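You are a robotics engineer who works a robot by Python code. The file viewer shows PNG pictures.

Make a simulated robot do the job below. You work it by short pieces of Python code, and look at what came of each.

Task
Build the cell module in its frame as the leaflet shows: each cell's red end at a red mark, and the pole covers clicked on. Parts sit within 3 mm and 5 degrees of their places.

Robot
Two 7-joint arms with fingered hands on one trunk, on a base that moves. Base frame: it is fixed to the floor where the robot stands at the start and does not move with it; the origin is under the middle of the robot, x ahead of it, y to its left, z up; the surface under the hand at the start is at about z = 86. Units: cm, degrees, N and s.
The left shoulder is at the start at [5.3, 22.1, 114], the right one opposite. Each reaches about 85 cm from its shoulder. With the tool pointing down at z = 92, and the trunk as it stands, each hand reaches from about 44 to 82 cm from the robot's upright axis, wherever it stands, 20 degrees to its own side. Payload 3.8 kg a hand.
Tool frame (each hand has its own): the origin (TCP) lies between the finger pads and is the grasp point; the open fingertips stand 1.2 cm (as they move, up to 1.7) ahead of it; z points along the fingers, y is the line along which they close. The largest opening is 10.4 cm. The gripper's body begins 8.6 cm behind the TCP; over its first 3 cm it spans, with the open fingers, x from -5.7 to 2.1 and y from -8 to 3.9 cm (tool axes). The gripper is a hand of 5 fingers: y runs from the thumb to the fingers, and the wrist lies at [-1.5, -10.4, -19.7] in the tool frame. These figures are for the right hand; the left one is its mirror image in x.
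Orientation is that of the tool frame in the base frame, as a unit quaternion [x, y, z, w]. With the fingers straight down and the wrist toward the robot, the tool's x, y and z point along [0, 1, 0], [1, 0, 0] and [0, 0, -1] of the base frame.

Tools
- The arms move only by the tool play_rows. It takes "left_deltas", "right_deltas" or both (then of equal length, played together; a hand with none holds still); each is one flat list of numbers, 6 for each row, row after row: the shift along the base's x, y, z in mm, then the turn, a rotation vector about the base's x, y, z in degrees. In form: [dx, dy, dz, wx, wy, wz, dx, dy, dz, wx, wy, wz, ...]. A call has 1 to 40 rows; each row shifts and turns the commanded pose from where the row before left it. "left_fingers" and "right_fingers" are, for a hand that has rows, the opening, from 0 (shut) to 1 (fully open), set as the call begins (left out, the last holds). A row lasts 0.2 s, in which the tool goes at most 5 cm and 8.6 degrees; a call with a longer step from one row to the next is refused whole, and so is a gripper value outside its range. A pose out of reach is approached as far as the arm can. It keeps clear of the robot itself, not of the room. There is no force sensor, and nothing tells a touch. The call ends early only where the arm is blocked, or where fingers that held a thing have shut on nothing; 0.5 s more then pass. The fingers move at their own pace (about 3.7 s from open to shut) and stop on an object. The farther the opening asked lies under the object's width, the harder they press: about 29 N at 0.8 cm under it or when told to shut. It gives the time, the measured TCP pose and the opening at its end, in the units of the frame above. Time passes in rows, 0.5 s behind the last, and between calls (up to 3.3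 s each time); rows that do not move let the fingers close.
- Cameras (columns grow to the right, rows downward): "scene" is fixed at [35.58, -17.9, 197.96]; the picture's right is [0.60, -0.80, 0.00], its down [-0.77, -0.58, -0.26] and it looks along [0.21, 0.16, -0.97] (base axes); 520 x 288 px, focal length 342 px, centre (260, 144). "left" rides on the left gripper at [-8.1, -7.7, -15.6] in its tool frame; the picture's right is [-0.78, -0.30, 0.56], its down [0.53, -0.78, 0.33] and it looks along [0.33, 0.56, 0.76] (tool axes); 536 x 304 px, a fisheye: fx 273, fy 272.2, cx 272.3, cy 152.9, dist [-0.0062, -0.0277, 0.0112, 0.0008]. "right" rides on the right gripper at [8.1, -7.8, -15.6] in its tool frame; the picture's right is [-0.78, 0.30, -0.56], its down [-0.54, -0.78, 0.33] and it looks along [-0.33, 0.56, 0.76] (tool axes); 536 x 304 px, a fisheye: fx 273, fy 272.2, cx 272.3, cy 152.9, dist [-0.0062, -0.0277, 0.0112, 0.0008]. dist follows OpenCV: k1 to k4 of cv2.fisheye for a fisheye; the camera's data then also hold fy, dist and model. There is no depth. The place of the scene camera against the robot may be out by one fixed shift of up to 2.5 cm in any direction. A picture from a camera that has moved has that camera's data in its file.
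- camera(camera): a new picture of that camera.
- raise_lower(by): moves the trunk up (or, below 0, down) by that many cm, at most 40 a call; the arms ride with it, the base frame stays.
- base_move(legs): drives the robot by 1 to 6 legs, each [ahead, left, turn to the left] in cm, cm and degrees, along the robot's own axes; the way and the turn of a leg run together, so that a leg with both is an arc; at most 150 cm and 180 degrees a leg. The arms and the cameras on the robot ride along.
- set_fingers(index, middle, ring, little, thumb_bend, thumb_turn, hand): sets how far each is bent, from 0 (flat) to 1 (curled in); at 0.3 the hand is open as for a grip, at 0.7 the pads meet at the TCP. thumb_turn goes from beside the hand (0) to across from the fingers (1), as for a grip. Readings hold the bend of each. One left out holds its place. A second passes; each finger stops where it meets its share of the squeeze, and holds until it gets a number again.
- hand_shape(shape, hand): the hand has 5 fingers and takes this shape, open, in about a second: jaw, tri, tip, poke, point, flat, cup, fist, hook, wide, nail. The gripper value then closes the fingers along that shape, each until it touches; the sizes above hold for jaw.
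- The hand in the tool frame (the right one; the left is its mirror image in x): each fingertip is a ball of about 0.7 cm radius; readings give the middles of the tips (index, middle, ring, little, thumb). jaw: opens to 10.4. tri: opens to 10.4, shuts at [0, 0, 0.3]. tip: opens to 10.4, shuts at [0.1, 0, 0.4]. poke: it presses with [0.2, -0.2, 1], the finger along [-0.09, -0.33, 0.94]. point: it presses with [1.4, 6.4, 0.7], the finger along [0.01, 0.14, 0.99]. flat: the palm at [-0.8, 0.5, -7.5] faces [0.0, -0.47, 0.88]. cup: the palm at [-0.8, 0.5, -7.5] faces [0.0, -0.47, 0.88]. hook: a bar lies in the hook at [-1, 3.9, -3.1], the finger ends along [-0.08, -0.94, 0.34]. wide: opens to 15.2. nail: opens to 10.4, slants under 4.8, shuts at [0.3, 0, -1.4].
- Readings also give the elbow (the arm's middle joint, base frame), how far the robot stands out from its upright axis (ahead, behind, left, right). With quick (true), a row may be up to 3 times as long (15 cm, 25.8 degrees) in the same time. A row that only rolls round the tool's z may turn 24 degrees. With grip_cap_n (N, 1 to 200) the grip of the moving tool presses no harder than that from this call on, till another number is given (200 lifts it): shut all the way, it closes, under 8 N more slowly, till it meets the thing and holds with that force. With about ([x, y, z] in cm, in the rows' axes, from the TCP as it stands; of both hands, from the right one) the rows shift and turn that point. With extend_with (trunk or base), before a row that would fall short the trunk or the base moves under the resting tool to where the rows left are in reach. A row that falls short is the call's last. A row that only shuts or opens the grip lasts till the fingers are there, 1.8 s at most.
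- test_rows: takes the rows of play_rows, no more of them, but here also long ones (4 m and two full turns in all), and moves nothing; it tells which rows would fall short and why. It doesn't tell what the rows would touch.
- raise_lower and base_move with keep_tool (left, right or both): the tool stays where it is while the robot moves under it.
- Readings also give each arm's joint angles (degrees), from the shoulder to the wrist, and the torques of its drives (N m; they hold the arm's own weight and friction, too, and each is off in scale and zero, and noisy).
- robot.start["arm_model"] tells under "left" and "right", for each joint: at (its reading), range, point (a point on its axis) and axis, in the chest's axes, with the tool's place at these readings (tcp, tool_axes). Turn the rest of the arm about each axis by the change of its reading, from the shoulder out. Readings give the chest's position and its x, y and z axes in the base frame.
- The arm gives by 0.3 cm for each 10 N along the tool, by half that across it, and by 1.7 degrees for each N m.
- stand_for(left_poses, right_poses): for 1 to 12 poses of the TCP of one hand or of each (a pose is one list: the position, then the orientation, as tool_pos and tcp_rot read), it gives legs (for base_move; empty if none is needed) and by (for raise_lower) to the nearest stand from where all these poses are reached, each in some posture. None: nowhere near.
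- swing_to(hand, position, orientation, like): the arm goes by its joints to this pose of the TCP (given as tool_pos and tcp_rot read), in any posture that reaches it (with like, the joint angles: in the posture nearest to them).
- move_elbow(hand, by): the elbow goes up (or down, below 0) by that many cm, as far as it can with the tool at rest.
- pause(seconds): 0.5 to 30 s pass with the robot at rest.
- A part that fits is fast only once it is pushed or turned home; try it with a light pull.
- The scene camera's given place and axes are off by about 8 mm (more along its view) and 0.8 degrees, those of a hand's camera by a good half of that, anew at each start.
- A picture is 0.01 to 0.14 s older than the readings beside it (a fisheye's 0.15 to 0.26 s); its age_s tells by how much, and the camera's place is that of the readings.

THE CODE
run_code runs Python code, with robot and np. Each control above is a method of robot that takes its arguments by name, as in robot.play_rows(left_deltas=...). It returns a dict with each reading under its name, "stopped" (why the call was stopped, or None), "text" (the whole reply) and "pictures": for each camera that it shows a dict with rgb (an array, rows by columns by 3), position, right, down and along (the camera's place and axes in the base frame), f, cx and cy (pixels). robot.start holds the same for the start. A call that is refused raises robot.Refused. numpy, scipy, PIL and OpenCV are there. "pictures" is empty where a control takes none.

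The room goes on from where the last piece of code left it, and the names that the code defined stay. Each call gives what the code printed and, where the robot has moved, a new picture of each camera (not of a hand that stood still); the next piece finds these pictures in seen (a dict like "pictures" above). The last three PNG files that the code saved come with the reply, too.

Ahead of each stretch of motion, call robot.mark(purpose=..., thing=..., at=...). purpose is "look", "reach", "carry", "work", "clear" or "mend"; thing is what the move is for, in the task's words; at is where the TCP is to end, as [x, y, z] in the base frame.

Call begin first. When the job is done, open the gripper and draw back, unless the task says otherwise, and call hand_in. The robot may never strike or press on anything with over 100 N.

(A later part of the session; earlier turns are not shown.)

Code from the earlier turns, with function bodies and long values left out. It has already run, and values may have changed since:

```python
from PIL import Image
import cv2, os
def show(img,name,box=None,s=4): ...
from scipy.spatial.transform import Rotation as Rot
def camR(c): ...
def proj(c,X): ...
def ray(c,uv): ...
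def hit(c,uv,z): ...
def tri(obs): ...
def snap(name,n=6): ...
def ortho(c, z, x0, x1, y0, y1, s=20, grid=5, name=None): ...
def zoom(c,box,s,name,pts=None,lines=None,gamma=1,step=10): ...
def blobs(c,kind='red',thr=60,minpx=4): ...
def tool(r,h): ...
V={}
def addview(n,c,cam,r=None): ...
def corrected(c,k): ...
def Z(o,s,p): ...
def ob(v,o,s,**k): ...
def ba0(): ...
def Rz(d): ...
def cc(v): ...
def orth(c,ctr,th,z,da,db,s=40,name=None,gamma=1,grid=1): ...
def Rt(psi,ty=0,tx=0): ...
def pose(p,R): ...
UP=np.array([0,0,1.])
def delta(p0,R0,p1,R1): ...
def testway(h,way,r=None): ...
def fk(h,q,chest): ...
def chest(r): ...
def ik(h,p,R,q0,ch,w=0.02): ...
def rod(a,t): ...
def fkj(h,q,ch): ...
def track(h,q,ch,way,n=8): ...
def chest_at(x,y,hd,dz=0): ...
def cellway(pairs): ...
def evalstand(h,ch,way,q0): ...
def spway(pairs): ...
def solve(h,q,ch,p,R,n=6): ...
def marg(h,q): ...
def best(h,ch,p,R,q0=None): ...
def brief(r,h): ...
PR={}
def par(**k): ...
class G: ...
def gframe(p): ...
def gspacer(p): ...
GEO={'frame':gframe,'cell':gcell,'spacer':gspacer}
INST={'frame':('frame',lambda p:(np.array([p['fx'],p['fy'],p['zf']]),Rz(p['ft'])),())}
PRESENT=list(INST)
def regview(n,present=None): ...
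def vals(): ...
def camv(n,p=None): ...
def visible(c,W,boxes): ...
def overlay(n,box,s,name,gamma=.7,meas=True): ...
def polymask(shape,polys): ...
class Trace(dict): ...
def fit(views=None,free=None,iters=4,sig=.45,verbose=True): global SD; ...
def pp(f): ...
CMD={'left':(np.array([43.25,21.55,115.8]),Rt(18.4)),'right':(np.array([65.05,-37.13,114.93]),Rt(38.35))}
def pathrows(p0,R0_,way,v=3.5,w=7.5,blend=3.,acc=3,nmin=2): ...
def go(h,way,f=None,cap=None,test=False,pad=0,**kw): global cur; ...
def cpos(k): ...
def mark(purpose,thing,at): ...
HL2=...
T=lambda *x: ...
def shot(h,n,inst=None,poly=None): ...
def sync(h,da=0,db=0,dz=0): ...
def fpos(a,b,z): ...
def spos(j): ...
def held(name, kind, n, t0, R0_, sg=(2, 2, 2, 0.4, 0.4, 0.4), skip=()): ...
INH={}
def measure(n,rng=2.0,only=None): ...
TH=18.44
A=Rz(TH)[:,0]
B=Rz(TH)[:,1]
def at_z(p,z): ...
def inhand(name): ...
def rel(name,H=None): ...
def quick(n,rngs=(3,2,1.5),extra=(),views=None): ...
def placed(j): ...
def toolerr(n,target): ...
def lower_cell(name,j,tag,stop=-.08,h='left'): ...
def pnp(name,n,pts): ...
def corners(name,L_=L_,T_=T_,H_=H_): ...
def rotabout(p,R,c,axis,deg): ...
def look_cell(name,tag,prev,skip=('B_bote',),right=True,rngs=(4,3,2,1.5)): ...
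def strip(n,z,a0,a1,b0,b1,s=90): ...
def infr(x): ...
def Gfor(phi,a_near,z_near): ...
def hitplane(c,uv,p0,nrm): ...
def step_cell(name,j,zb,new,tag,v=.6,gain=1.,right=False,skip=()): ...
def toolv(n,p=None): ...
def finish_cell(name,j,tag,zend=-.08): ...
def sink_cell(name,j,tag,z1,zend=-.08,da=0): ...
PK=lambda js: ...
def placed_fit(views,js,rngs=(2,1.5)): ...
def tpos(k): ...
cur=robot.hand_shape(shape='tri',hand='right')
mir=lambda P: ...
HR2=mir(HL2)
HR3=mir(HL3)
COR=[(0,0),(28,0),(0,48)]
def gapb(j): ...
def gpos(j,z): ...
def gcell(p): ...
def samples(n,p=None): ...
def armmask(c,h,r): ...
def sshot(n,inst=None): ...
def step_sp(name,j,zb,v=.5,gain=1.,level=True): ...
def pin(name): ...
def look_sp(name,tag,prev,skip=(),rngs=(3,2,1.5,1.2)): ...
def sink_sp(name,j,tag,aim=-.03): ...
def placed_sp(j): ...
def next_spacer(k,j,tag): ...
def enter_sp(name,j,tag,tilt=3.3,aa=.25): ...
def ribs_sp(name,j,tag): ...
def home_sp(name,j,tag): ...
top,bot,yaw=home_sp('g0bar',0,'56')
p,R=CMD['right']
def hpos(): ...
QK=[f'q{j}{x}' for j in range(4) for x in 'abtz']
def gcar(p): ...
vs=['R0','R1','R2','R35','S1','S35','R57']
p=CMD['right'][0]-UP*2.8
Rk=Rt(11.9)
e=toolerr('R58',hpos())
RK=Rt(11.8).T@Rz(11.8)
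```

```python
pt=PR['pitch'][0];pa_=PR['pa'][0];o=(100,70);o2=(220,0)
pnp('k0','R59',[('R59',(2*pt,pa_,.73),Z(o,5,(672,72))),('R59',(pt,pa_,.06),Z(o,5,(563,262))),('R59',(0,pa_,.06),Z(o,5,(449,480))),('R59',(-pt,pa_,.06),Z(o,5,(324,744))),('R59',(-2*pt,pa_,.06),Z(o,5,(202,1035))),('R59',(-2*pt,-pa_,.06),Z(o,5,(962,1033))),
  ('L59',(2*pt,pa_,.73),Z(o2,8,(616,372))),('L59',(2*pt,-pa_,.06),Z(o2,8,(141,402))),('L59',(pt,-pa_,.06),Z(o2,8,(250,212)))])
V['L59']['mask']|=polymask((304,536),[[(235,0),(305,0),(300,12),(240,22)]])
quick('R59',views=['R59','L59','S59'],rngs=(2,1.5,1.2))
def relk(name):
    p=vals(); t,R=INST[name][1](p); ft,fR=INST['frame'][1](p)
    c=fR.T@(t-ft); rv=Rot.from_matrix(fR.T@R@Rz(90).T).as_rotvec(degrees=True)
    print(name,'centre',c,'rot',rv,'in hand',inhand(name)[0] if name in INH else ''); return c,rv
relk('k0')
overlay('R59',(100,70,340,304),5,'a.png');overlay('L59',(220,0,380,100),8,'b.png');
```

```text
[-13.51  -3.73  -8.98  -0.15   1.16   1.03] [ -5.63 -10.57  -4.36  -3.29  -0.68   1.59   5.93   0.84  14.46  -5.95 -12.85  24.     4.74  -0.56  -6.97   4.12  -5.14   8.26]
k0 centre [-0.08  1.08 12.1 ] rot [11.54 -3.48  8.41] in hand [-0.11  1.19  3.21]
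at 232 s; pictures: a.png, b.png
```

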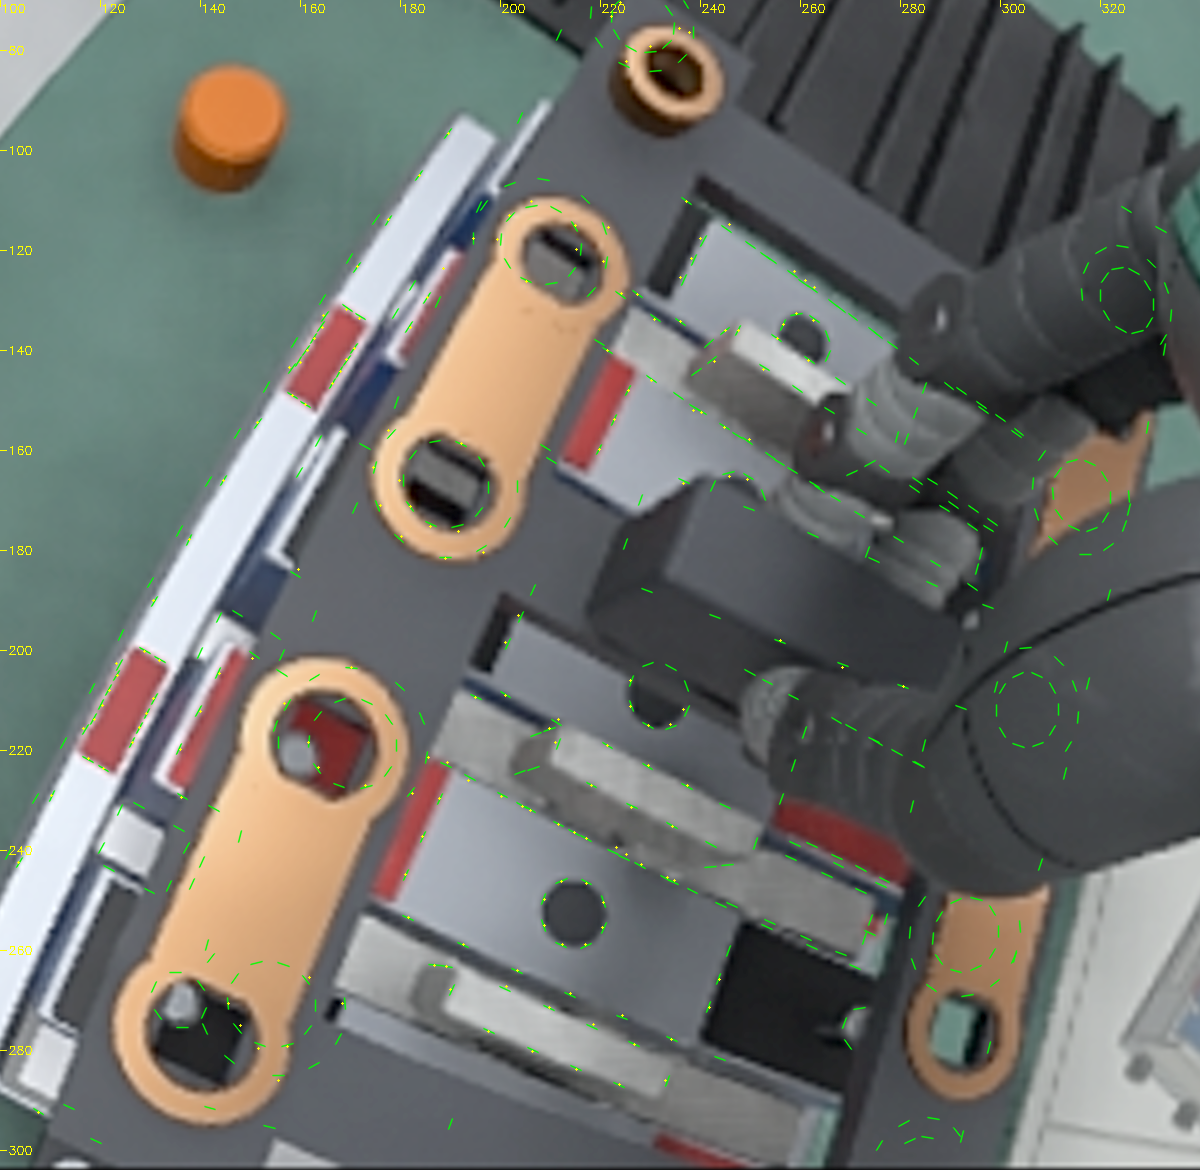

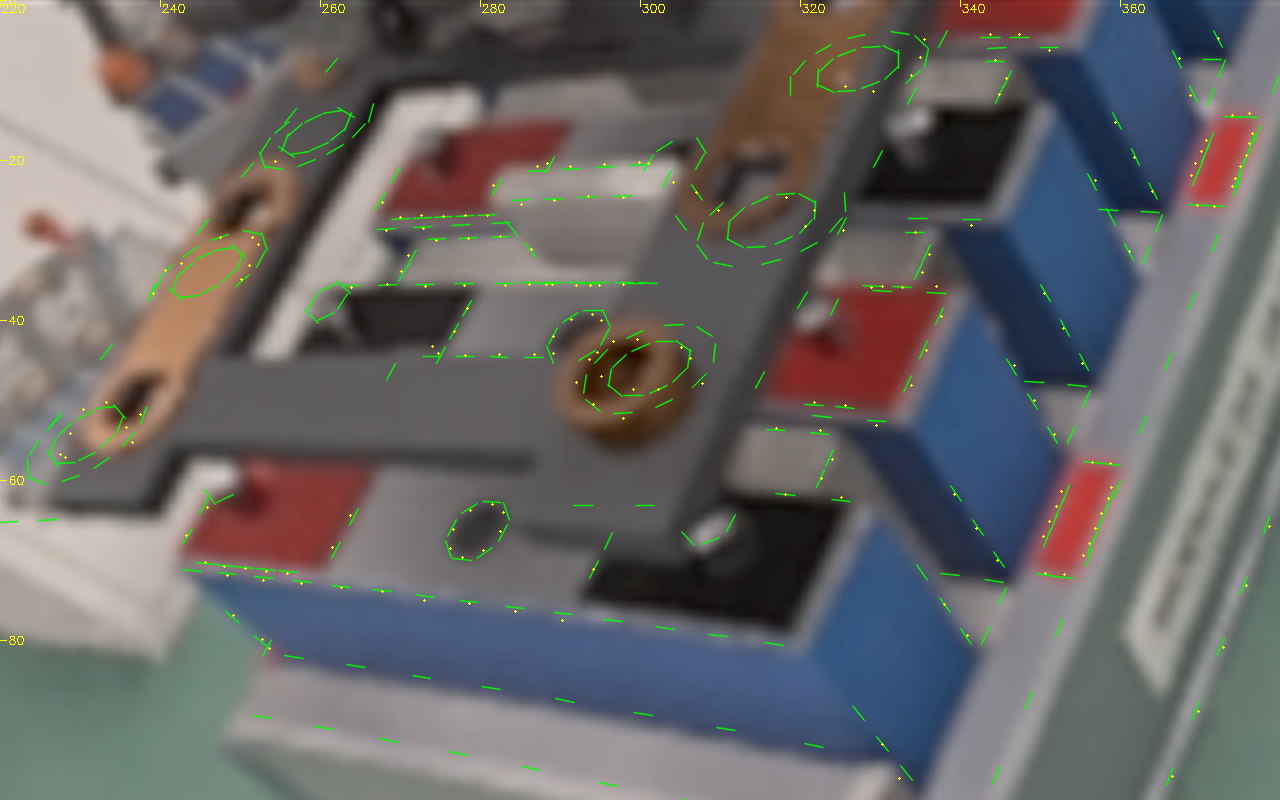

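```python
for n in ('R59','L59','k0'):
    for i in range(6): PR[f'{n}_{i}'][0]=0
pnp('k0','R59',[('R59',(2*pt,pa_,.73),Z(o,5,(672,72))),('R59',(pt,pa_,.06),Z(o,5,(563,262))),('R59',(0,pa_,.06),Z(o,5,(449,480))),('R59',(-pt,pa_,.06),Z(o,5,(324,744))),('R59',(-2*pt,pa_,.06),Z(o,5,(202,1035))),('R59',(-pt,-pa_,.06),Z(o,5,(962,1033))),
  ('L59',(2*pt,pa_,.73),Z(o2,8,(616,372))),('L59',(2*pt,-pa_,.06),Z(o2,8,(141,402))),('L59',(pt,-pa_,.06),Z(o2,8,(250,212)))])
quick('R59',views=['R59','L59','S59'],rngs=(2,1.5,1.2))
relk('k0')
overlay('R59',(100,70,340,304),5,'a.png');overlay('L59',(220,0,380,100),8,'b.png');
```

```text
[ 0.4  -0.04 -1.44 -0.01 -0.1  -0.06] [ 0.92 -0.83 -0.1  -0.06 -0.12  0.3  -0.32  0.4  -0.72  0.6   0.42  0.11  0.02  1.11  0.06  0.27 -0.26  0.71]
k0 centre [-0.19 -0.14 13.14] rot [-0.82 -0.44  1.42] in hand [-0.01 -0.03  2.17]
at 232 s; pictures: a.png, b.png
```

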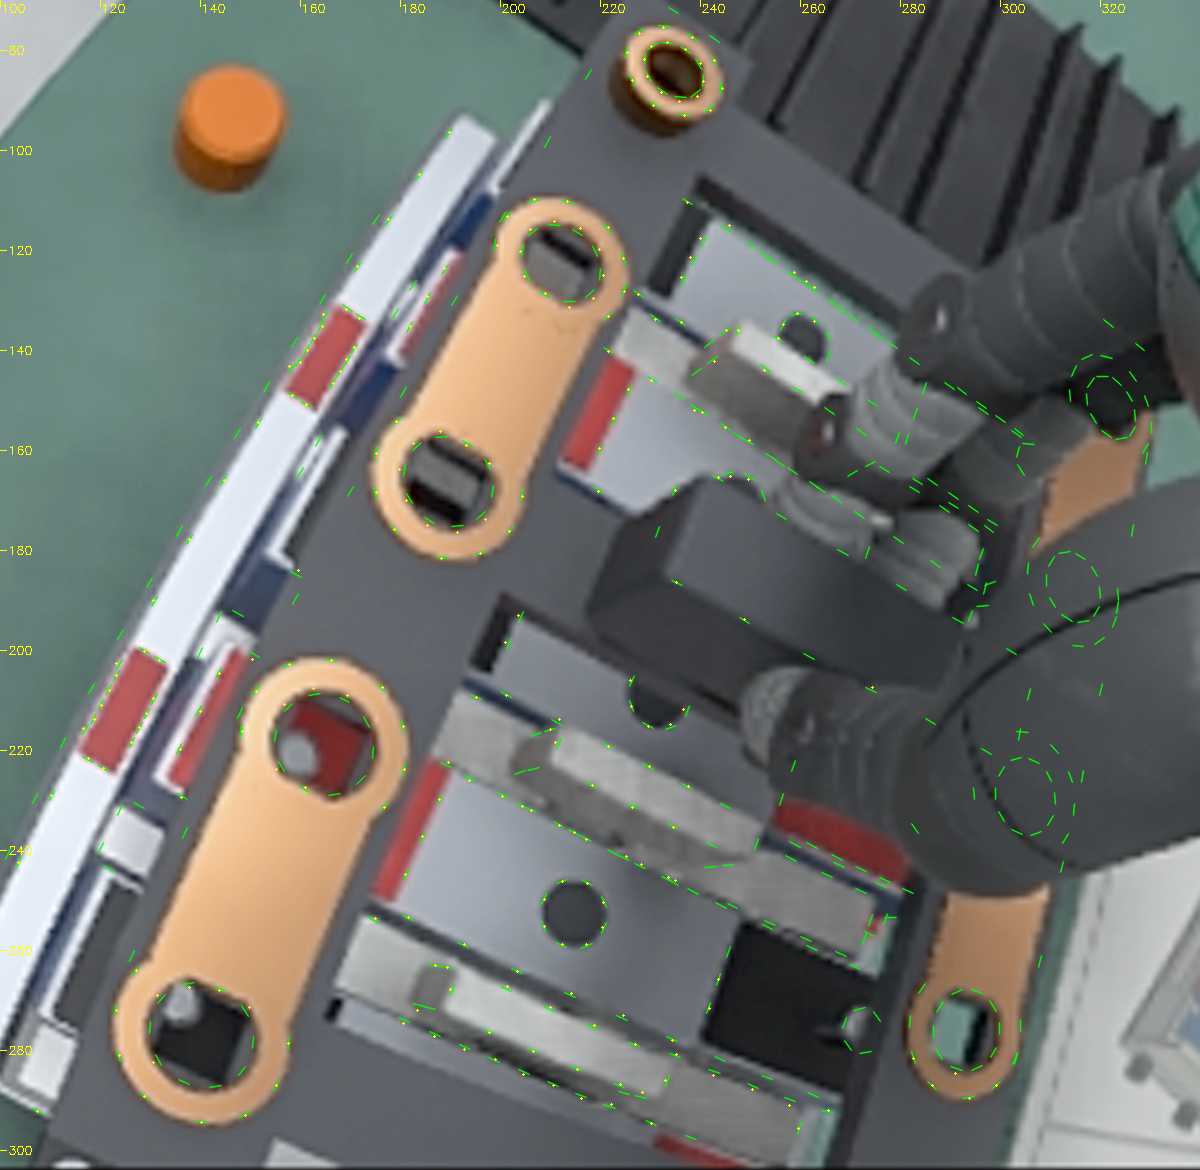

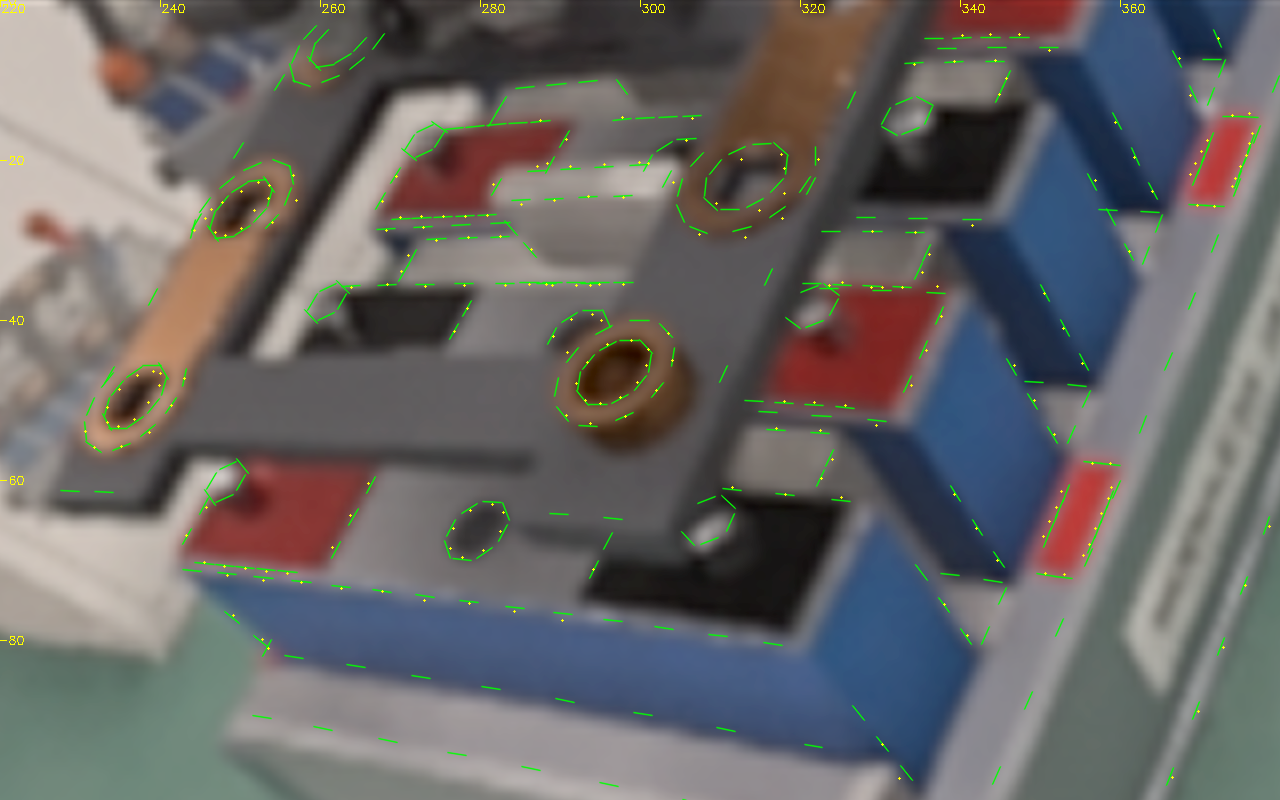

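```python
def look_k(name,tag,prev,rngs=(3,2,1.5,1.2)):
    shot('right','R'+tag,poly=[HR3,COR]); held(name,'car','R'+tag,*inhand(prev),sg=(2,2,2,.3,.3,.2))
    shot('left','L'+tag,PRESENT+[name],poly=[HL2]); V['L'+tag]['mask']|=armmask(camv('L'+tag),'right',cur); sshot('S'+tag,PRESENT+[name])
    quick('R'+tag,views=['R'+tag,'L'+tag,'S'+tag],rngs=rngs)
    overlay('R'+tag,(100,70,340,304),5,'a.png');overlay('L'+tag,(220,0,380,100),8,'b.png'); return relk(name)
def step_k(name,z,v=.5,gain=1.):
    c,rv=relk(name); p,R=CMD['right']; cw=fpos(*c)
    for ax,d in zip((A,B,UP),rv): p,R=rotabout(p,R,cw,ax,-d*gain)
    p=p+gain*(A*(-.04-c[0])+B*(-.045-c[1])); dz=c[2]-z
    go('right',[(p-UP*min(.3*dz,.15 if c[2]<11.5 else .6),R,min(v,.3)),(p-UP*dz,R,v)],w=.7,acc=2)
step_k('k0',11.2,gain=.9)
look_k('k1','60','k0');
```

```text
k0 centre [-0.19 -0.14 13.14] rot [-0.82 -0.44  1.42] in hand [-0.01 -0.03  2.17]
6 rows t 233.3 stop None pos [53.91  9.   99.68] err abz [-0.04 -0.04  0.02] rot [ 0.06 -0.27  0.44] w 0.99 
  q [103.5, 9.3, -88.2, 64.8, 115.7, -63.5, -37.8] tq [20.3, 0.55, 6.15, -0.3, 0.5, 1.03, 0.07] 
  tips [[0.74, 1.35, 0.48], [-0.92, 1.23, 0.37], [0.0, -1.43, 0.3]] {"right joints allow a turn about the tool's z of": [140.0, -30.0]}
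k1 centre [ 0.07 -0.17 11.08] rot [ 0.03 -0.42 -1.18] in hand [-0.08 -0.03  2.16]
at 233 s; pictures: scene, right, a.png, b.png
```

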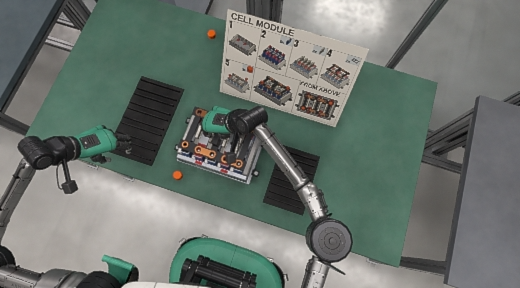

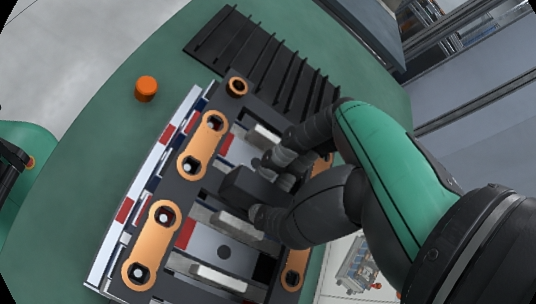

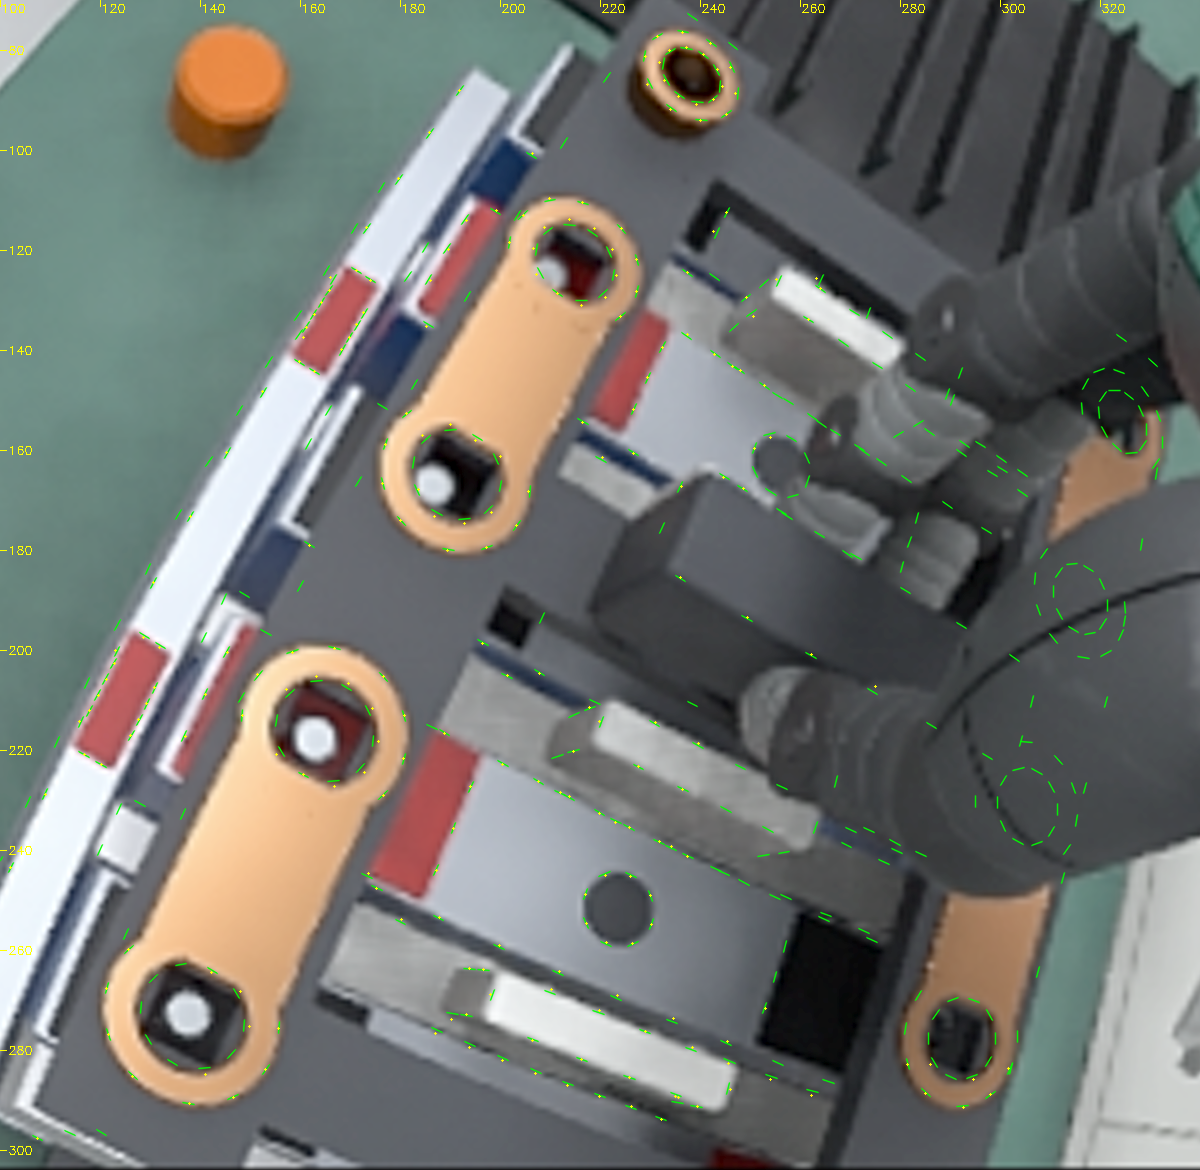

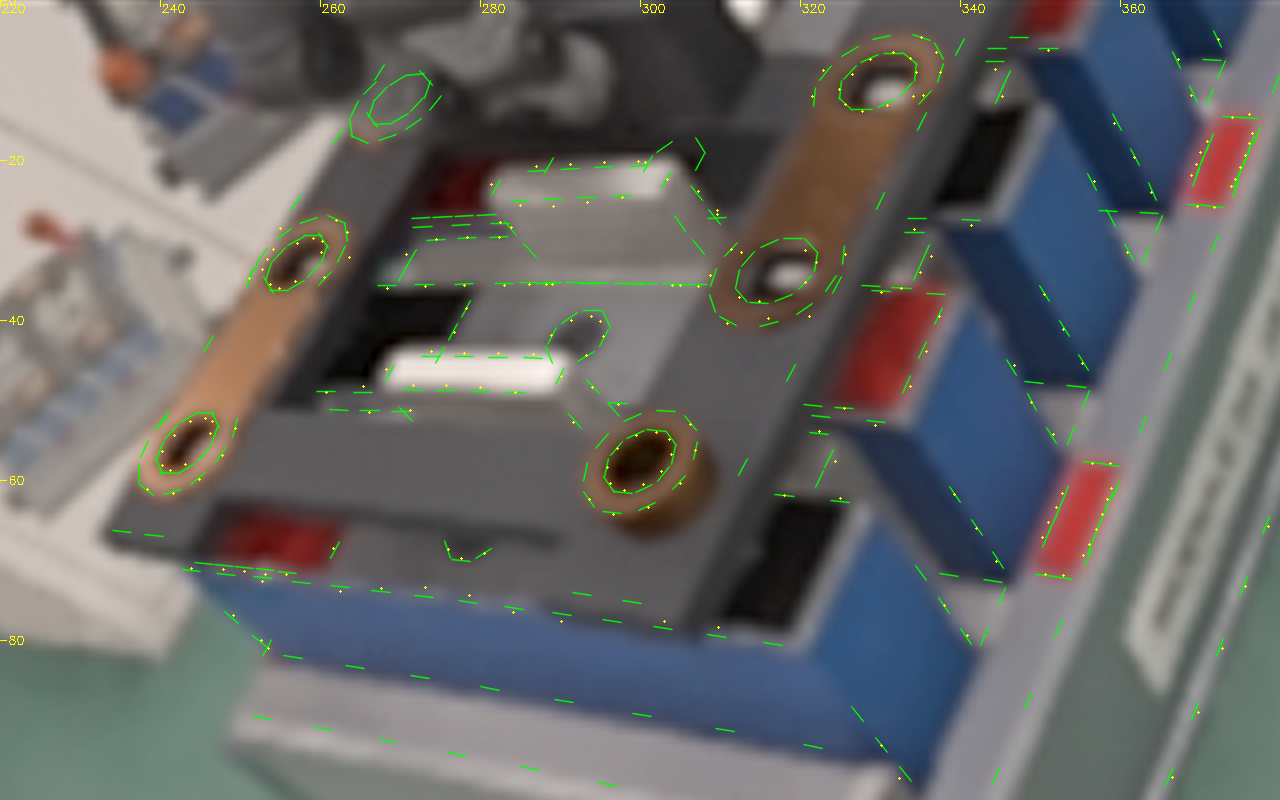

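```python
step_k('k1',10.25,v=.2,gain=.9)
look_k('k2','61','k1');
```

```text
k1 centre [ 0.07 -0.17 11.08] rot [ 0.03 -0.42 -1.18] in hand [-0.08 -0.03  2.16]
7 rows t 235.2 stop None pos [53.72  9.09 99.07] err abz [-0.1  -0.01  0.25] rot [-0.19 -0.22  0.2 ] w 1.12 
  q [102.6, 8.6, -88.0, 63.8, 115.7, -64.1, -39.2] tq [20.77, 0.7, 6.15, -0.18, 0.58, 0.96, 0.07] 
  tips [[0.83, 1.2, 0.41], [-0.92, 1.23, 0.37], [0.05, -1.51, 0.32]] {"right joints allow a turn about the tool's z of": [150.0, -30.0]}
k2 centre [-0.05  0.   10.31] rot [-0.21  0.84  0.57] in hand [-0.03 -0.04  2.13]
at 235 s; pictures: scene, right, a.png, b.png
```

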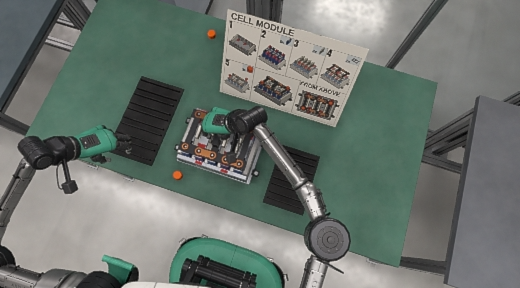

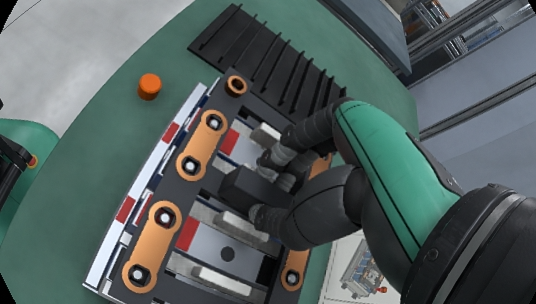

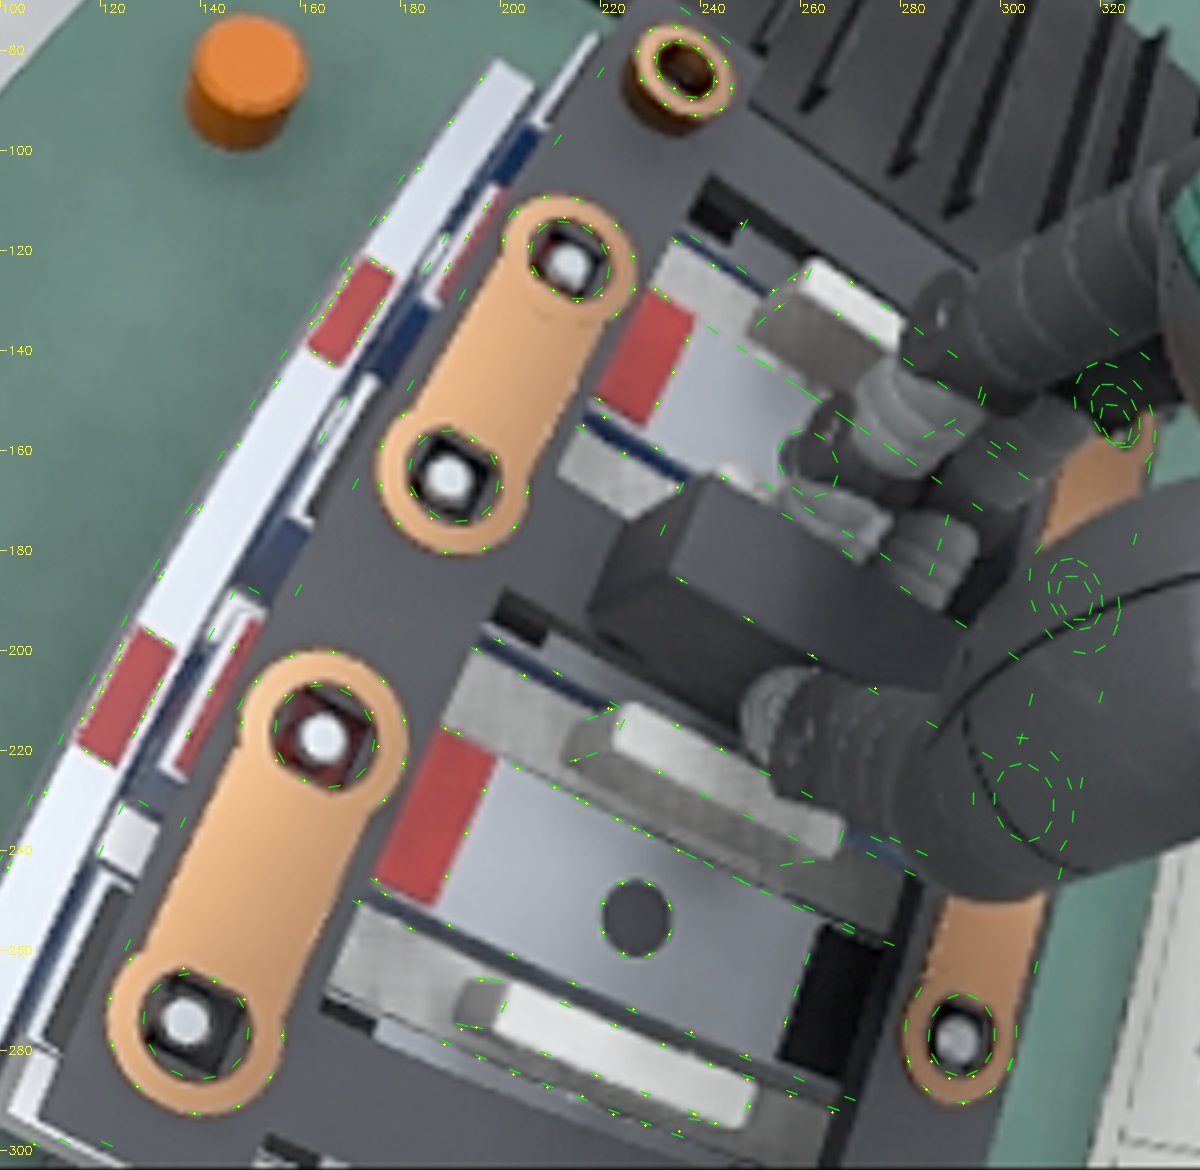

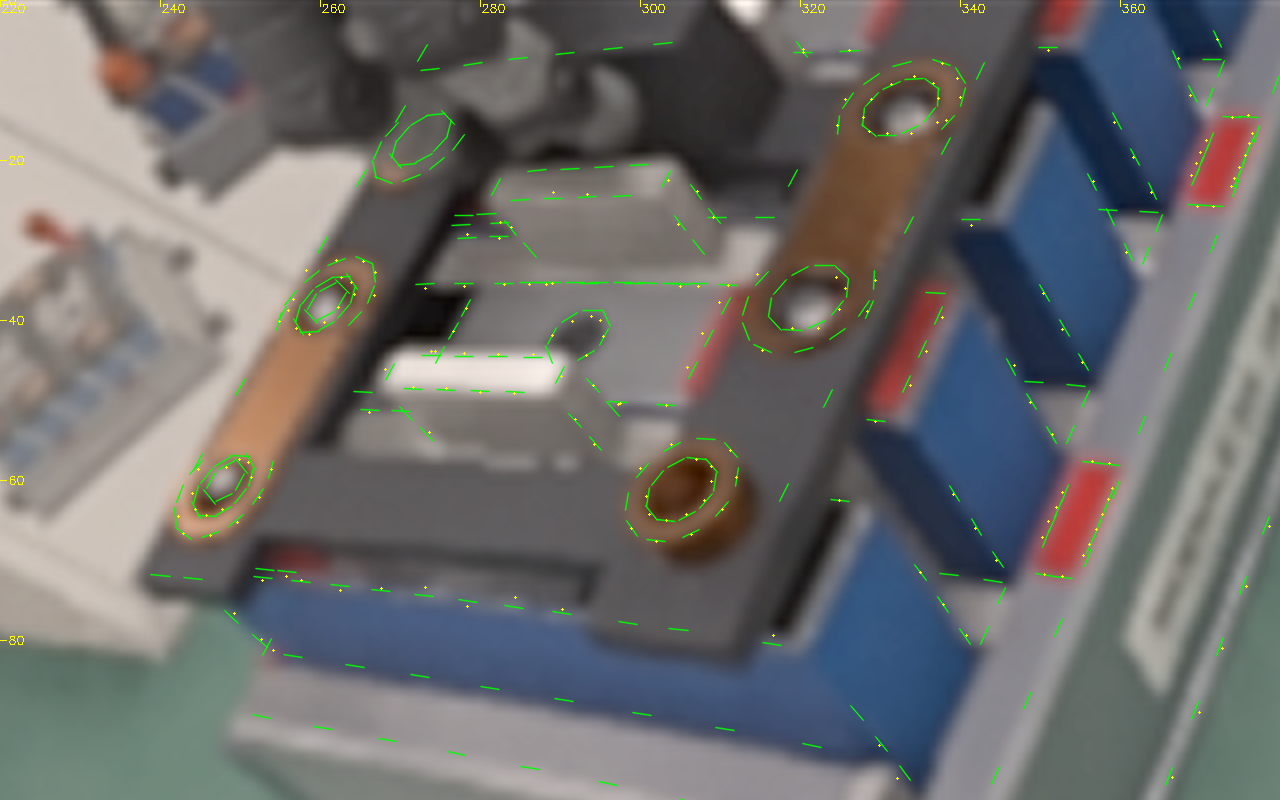

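```python
step_k('k2',9.7,v=.2,gain=.5)
look_k('k3','62','k2');
```

```text
k2 centre [-0.05  0.   10.31] rot [-0.21  0.84  0.57] in hand [-0.03 -0.04  2.13]
5 rows t 236.2 stop None pos [53.79  8.99 98.85] err abz [-0.05 -0.1   0.64] rot [ 0.12 -0.35 -0.11] w 1.15 
  q [102.3, 9.3, -88.1, 64.9, 114.9, -62.9, -38.5] tq [14.95, 0.5, 4.14, 0.08, -0.16, 0.34, -0.09] 
  tips [[0.83, 1.2, 0.41], [-0.88, 1.33, 0.26], [0.05, -1.51, 0.32]] {"right joints allow a turn about the tool's z of": [150.0, -30.0]}
k3 centre [-0.07 -0.09 10.16] rot [-0.2   0.07  0.84] in hand [-0.05 -0.06  2.08]
at 236 s; pictures: scene, a.png, b.png
```

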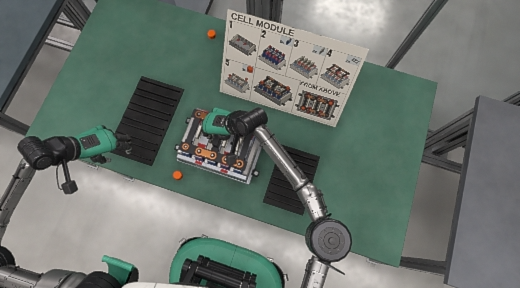

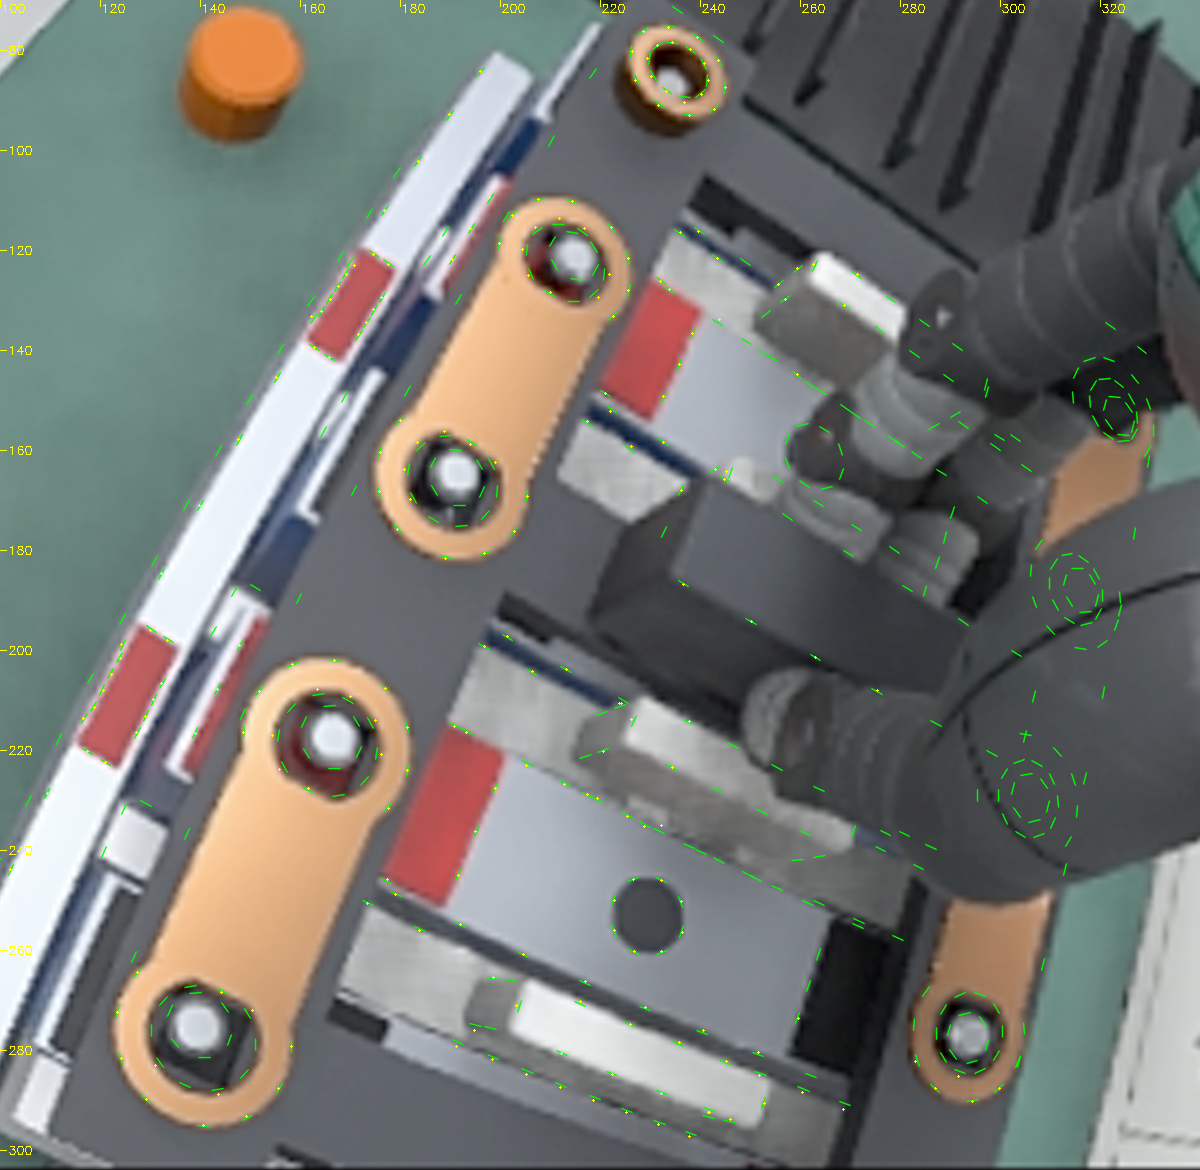

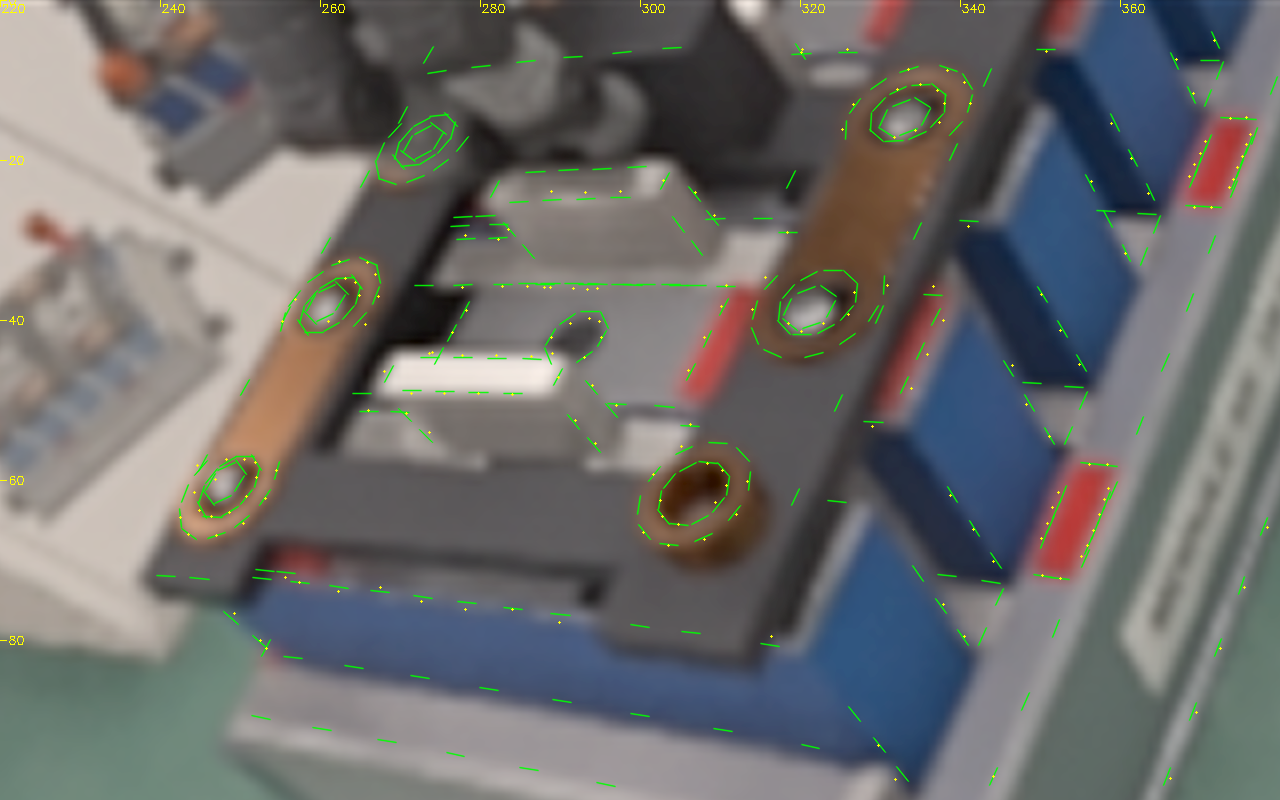

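```python
def plane_view(n,name,axis,val,u0,u1,z0,z1,s=110,gamma=.55,flip=False):
    t,R=INST[name][1](vals()); c=camv(n)
    u=u0+np.arange(int((u1-u0)*s))/s; z=z1-np.arange(int((z1-z0)*s))/s
    Q=np.stack(np.broadcast_arrays(*((val,u[None,:],z[:,None]) if axis=='x' else (u[None,:],val,z[:,None]))),-1)@R.T+t
    uv=proj(c,Q).astype(np.float32); im=cv2.remap(c['rgb'],uv[...,0].copy(),uv[...,1].copy(),cv2.INTER_CUBIC)
    im=(255*(im/255.)**gamma).astype(np.uint8)
    for x in np.arange(np.ceil(z0*2)/2,z1,.5):
        cv2.putText(im,'%g'%x,(0,int((z1-x)*s)+4),0,.4,(255,255,0),1)
        for y in np.arange(np.ceil(u0*2)/2,u1,.5): cv2.circle(im,(int((y-u0)*s),int((z1-x)*s)),1,(0,255,0),-1)
    for y in np.arange(np.ceil(u0),u1,1): cv2.putText(im,'%g'%y,(int((y-u0)*s),10),0,.4,(255,255,0),1)
    return im
t,R=INST['car'][1](vals())
orth(camv('R57'),t,PR['kt'][0],t[2],12,9,45,'a.png',gamma=.7)
Image.fromarray(np.vstack([plane_view('R1','car','x',-10.7,-8,8,-2,1,85),plane_view('R2','car','x',-10.7,-8,8,-2,1,85),plane_view('L59','k0','y',7.05,-4,12,-2,1,85),plane_view('L62','k3','y',7.05,-4,12,-2,1,85),plane_view('L62','k3','x',10.7,-8,8,-2,1,85)])).save('b.png')
```

```text
at 236 s; pictures: a.png, b.png
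```

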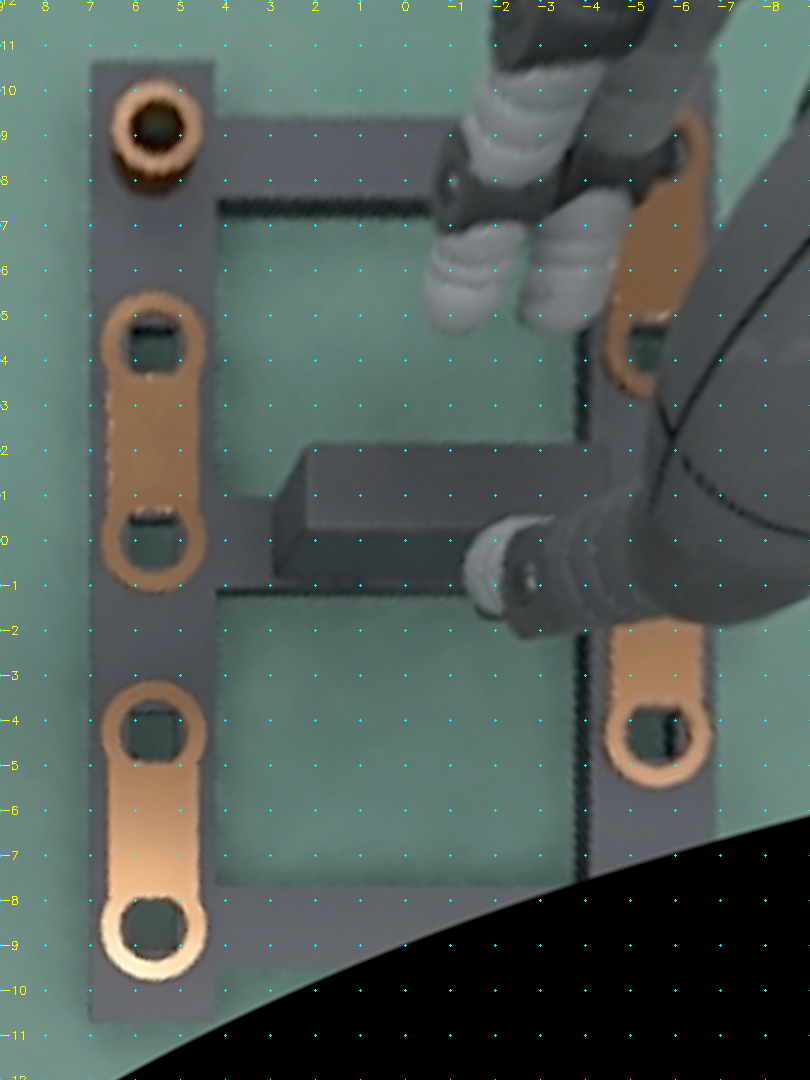

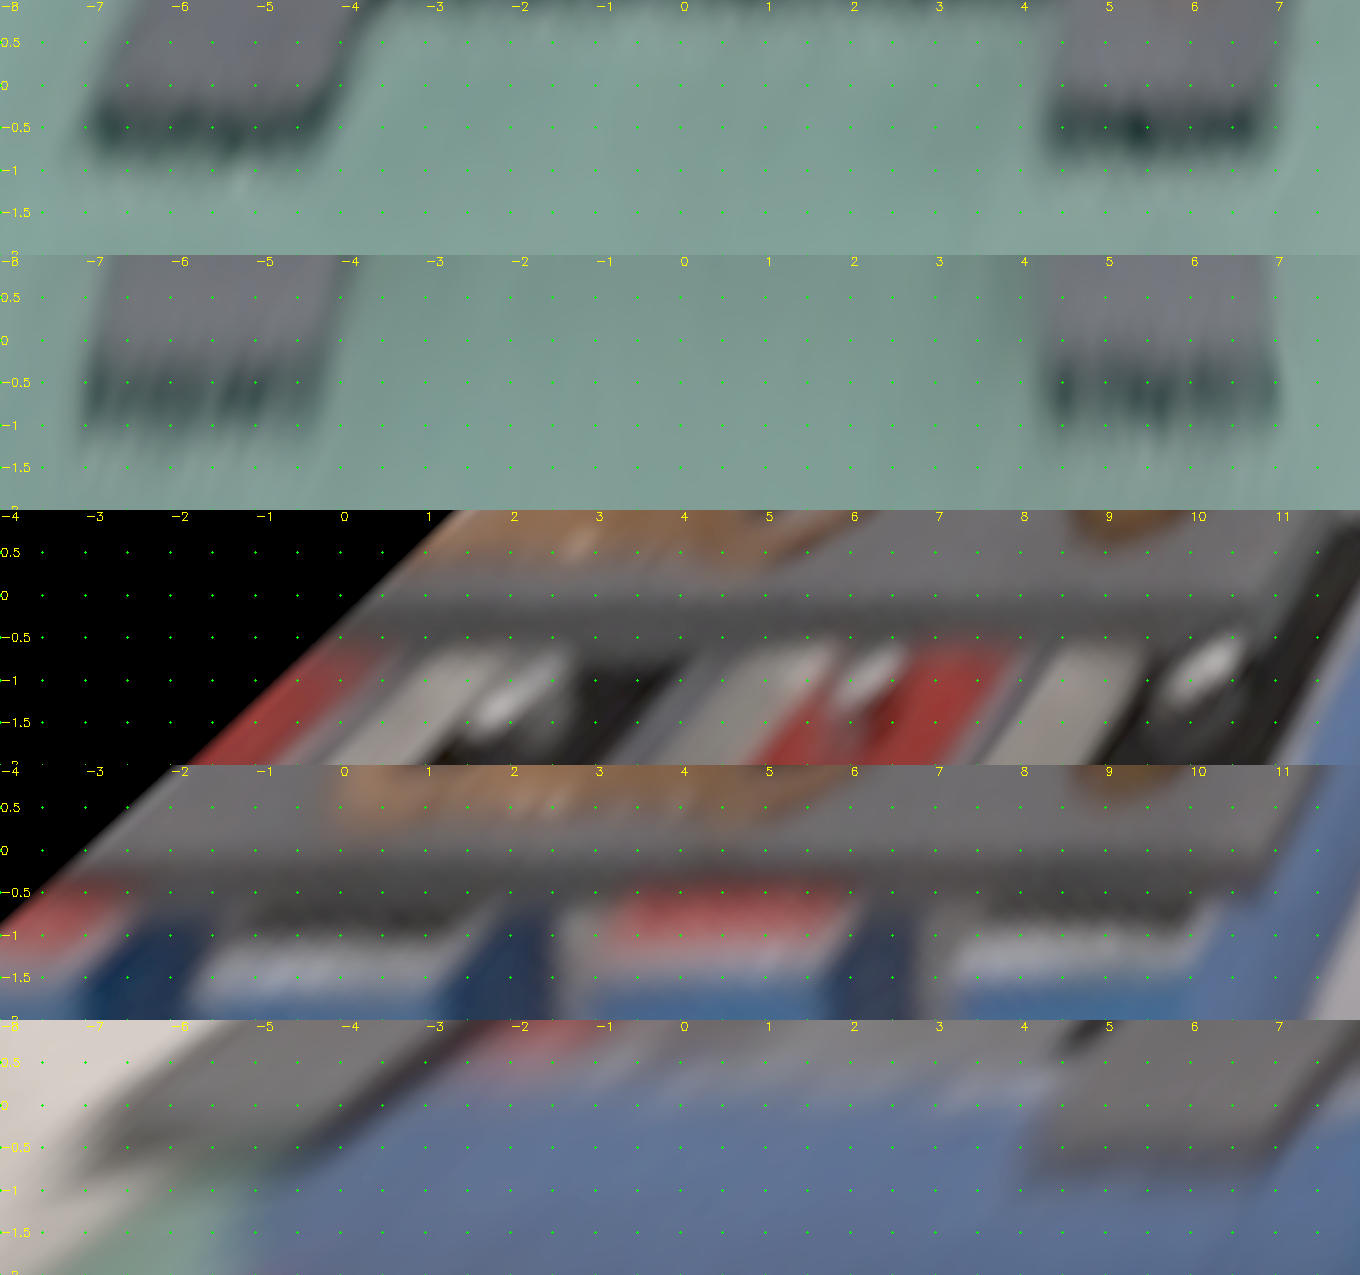

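```python
import inspect
print(CMD)
print(cur.keys() if isinstance(cur,dict) else type(cur))
from PIL import Image
for c in ['left','right','scene']:
    r=robot.camera(camera=c)
    im=r['pictures'][c]['rgb']
    Image.fromarray(im).resize((im.shape[1]*3,im.shape[0]*3),Image.BICUBIC).save(f'now_{c}.png')
print(r['text'][:1500])
```

```text
{'left': (array([ 31.99,  26.94, 104.  ]), array([[ 0.33,  0.94,  0.  ],
       [ 0.94, -0.33,  0.  ],
       [ 0.  ,  0.  , -1.  ]])), 'right': (array([53.81,  9.1 , 98.21]), array([[-0.95, -0.31, -0.01],
       [-0.31,  0.95,  0.01],
       [ 0.01,  0.01, -1.  ]]))}
dict_keys(['stopped', 'text', 'time', 'left_tool_pos', 'left_tcp_rot', 'left_width', 'left_shape', 'left_bend', 'left_fingertips', 'left_joint angles', 'left_joint torques', 'left_elbow', 'right_tool_pos', 'right_tcp_rot', 'right_width', 'right_shape', 'right_bend', 'right_fingertips', 'right_joint angles', 'right_joint torques', 'right_elbow', "right joints allow a turn about the tool's z of", 'trunk travel left (down, up)', 'robot x, y, heading', 'stands out', 'chest position', 'chest axes', 'pictures'])
taken
at 236 s; pictures: now_left.png, now_right.png, now_scene.png
```

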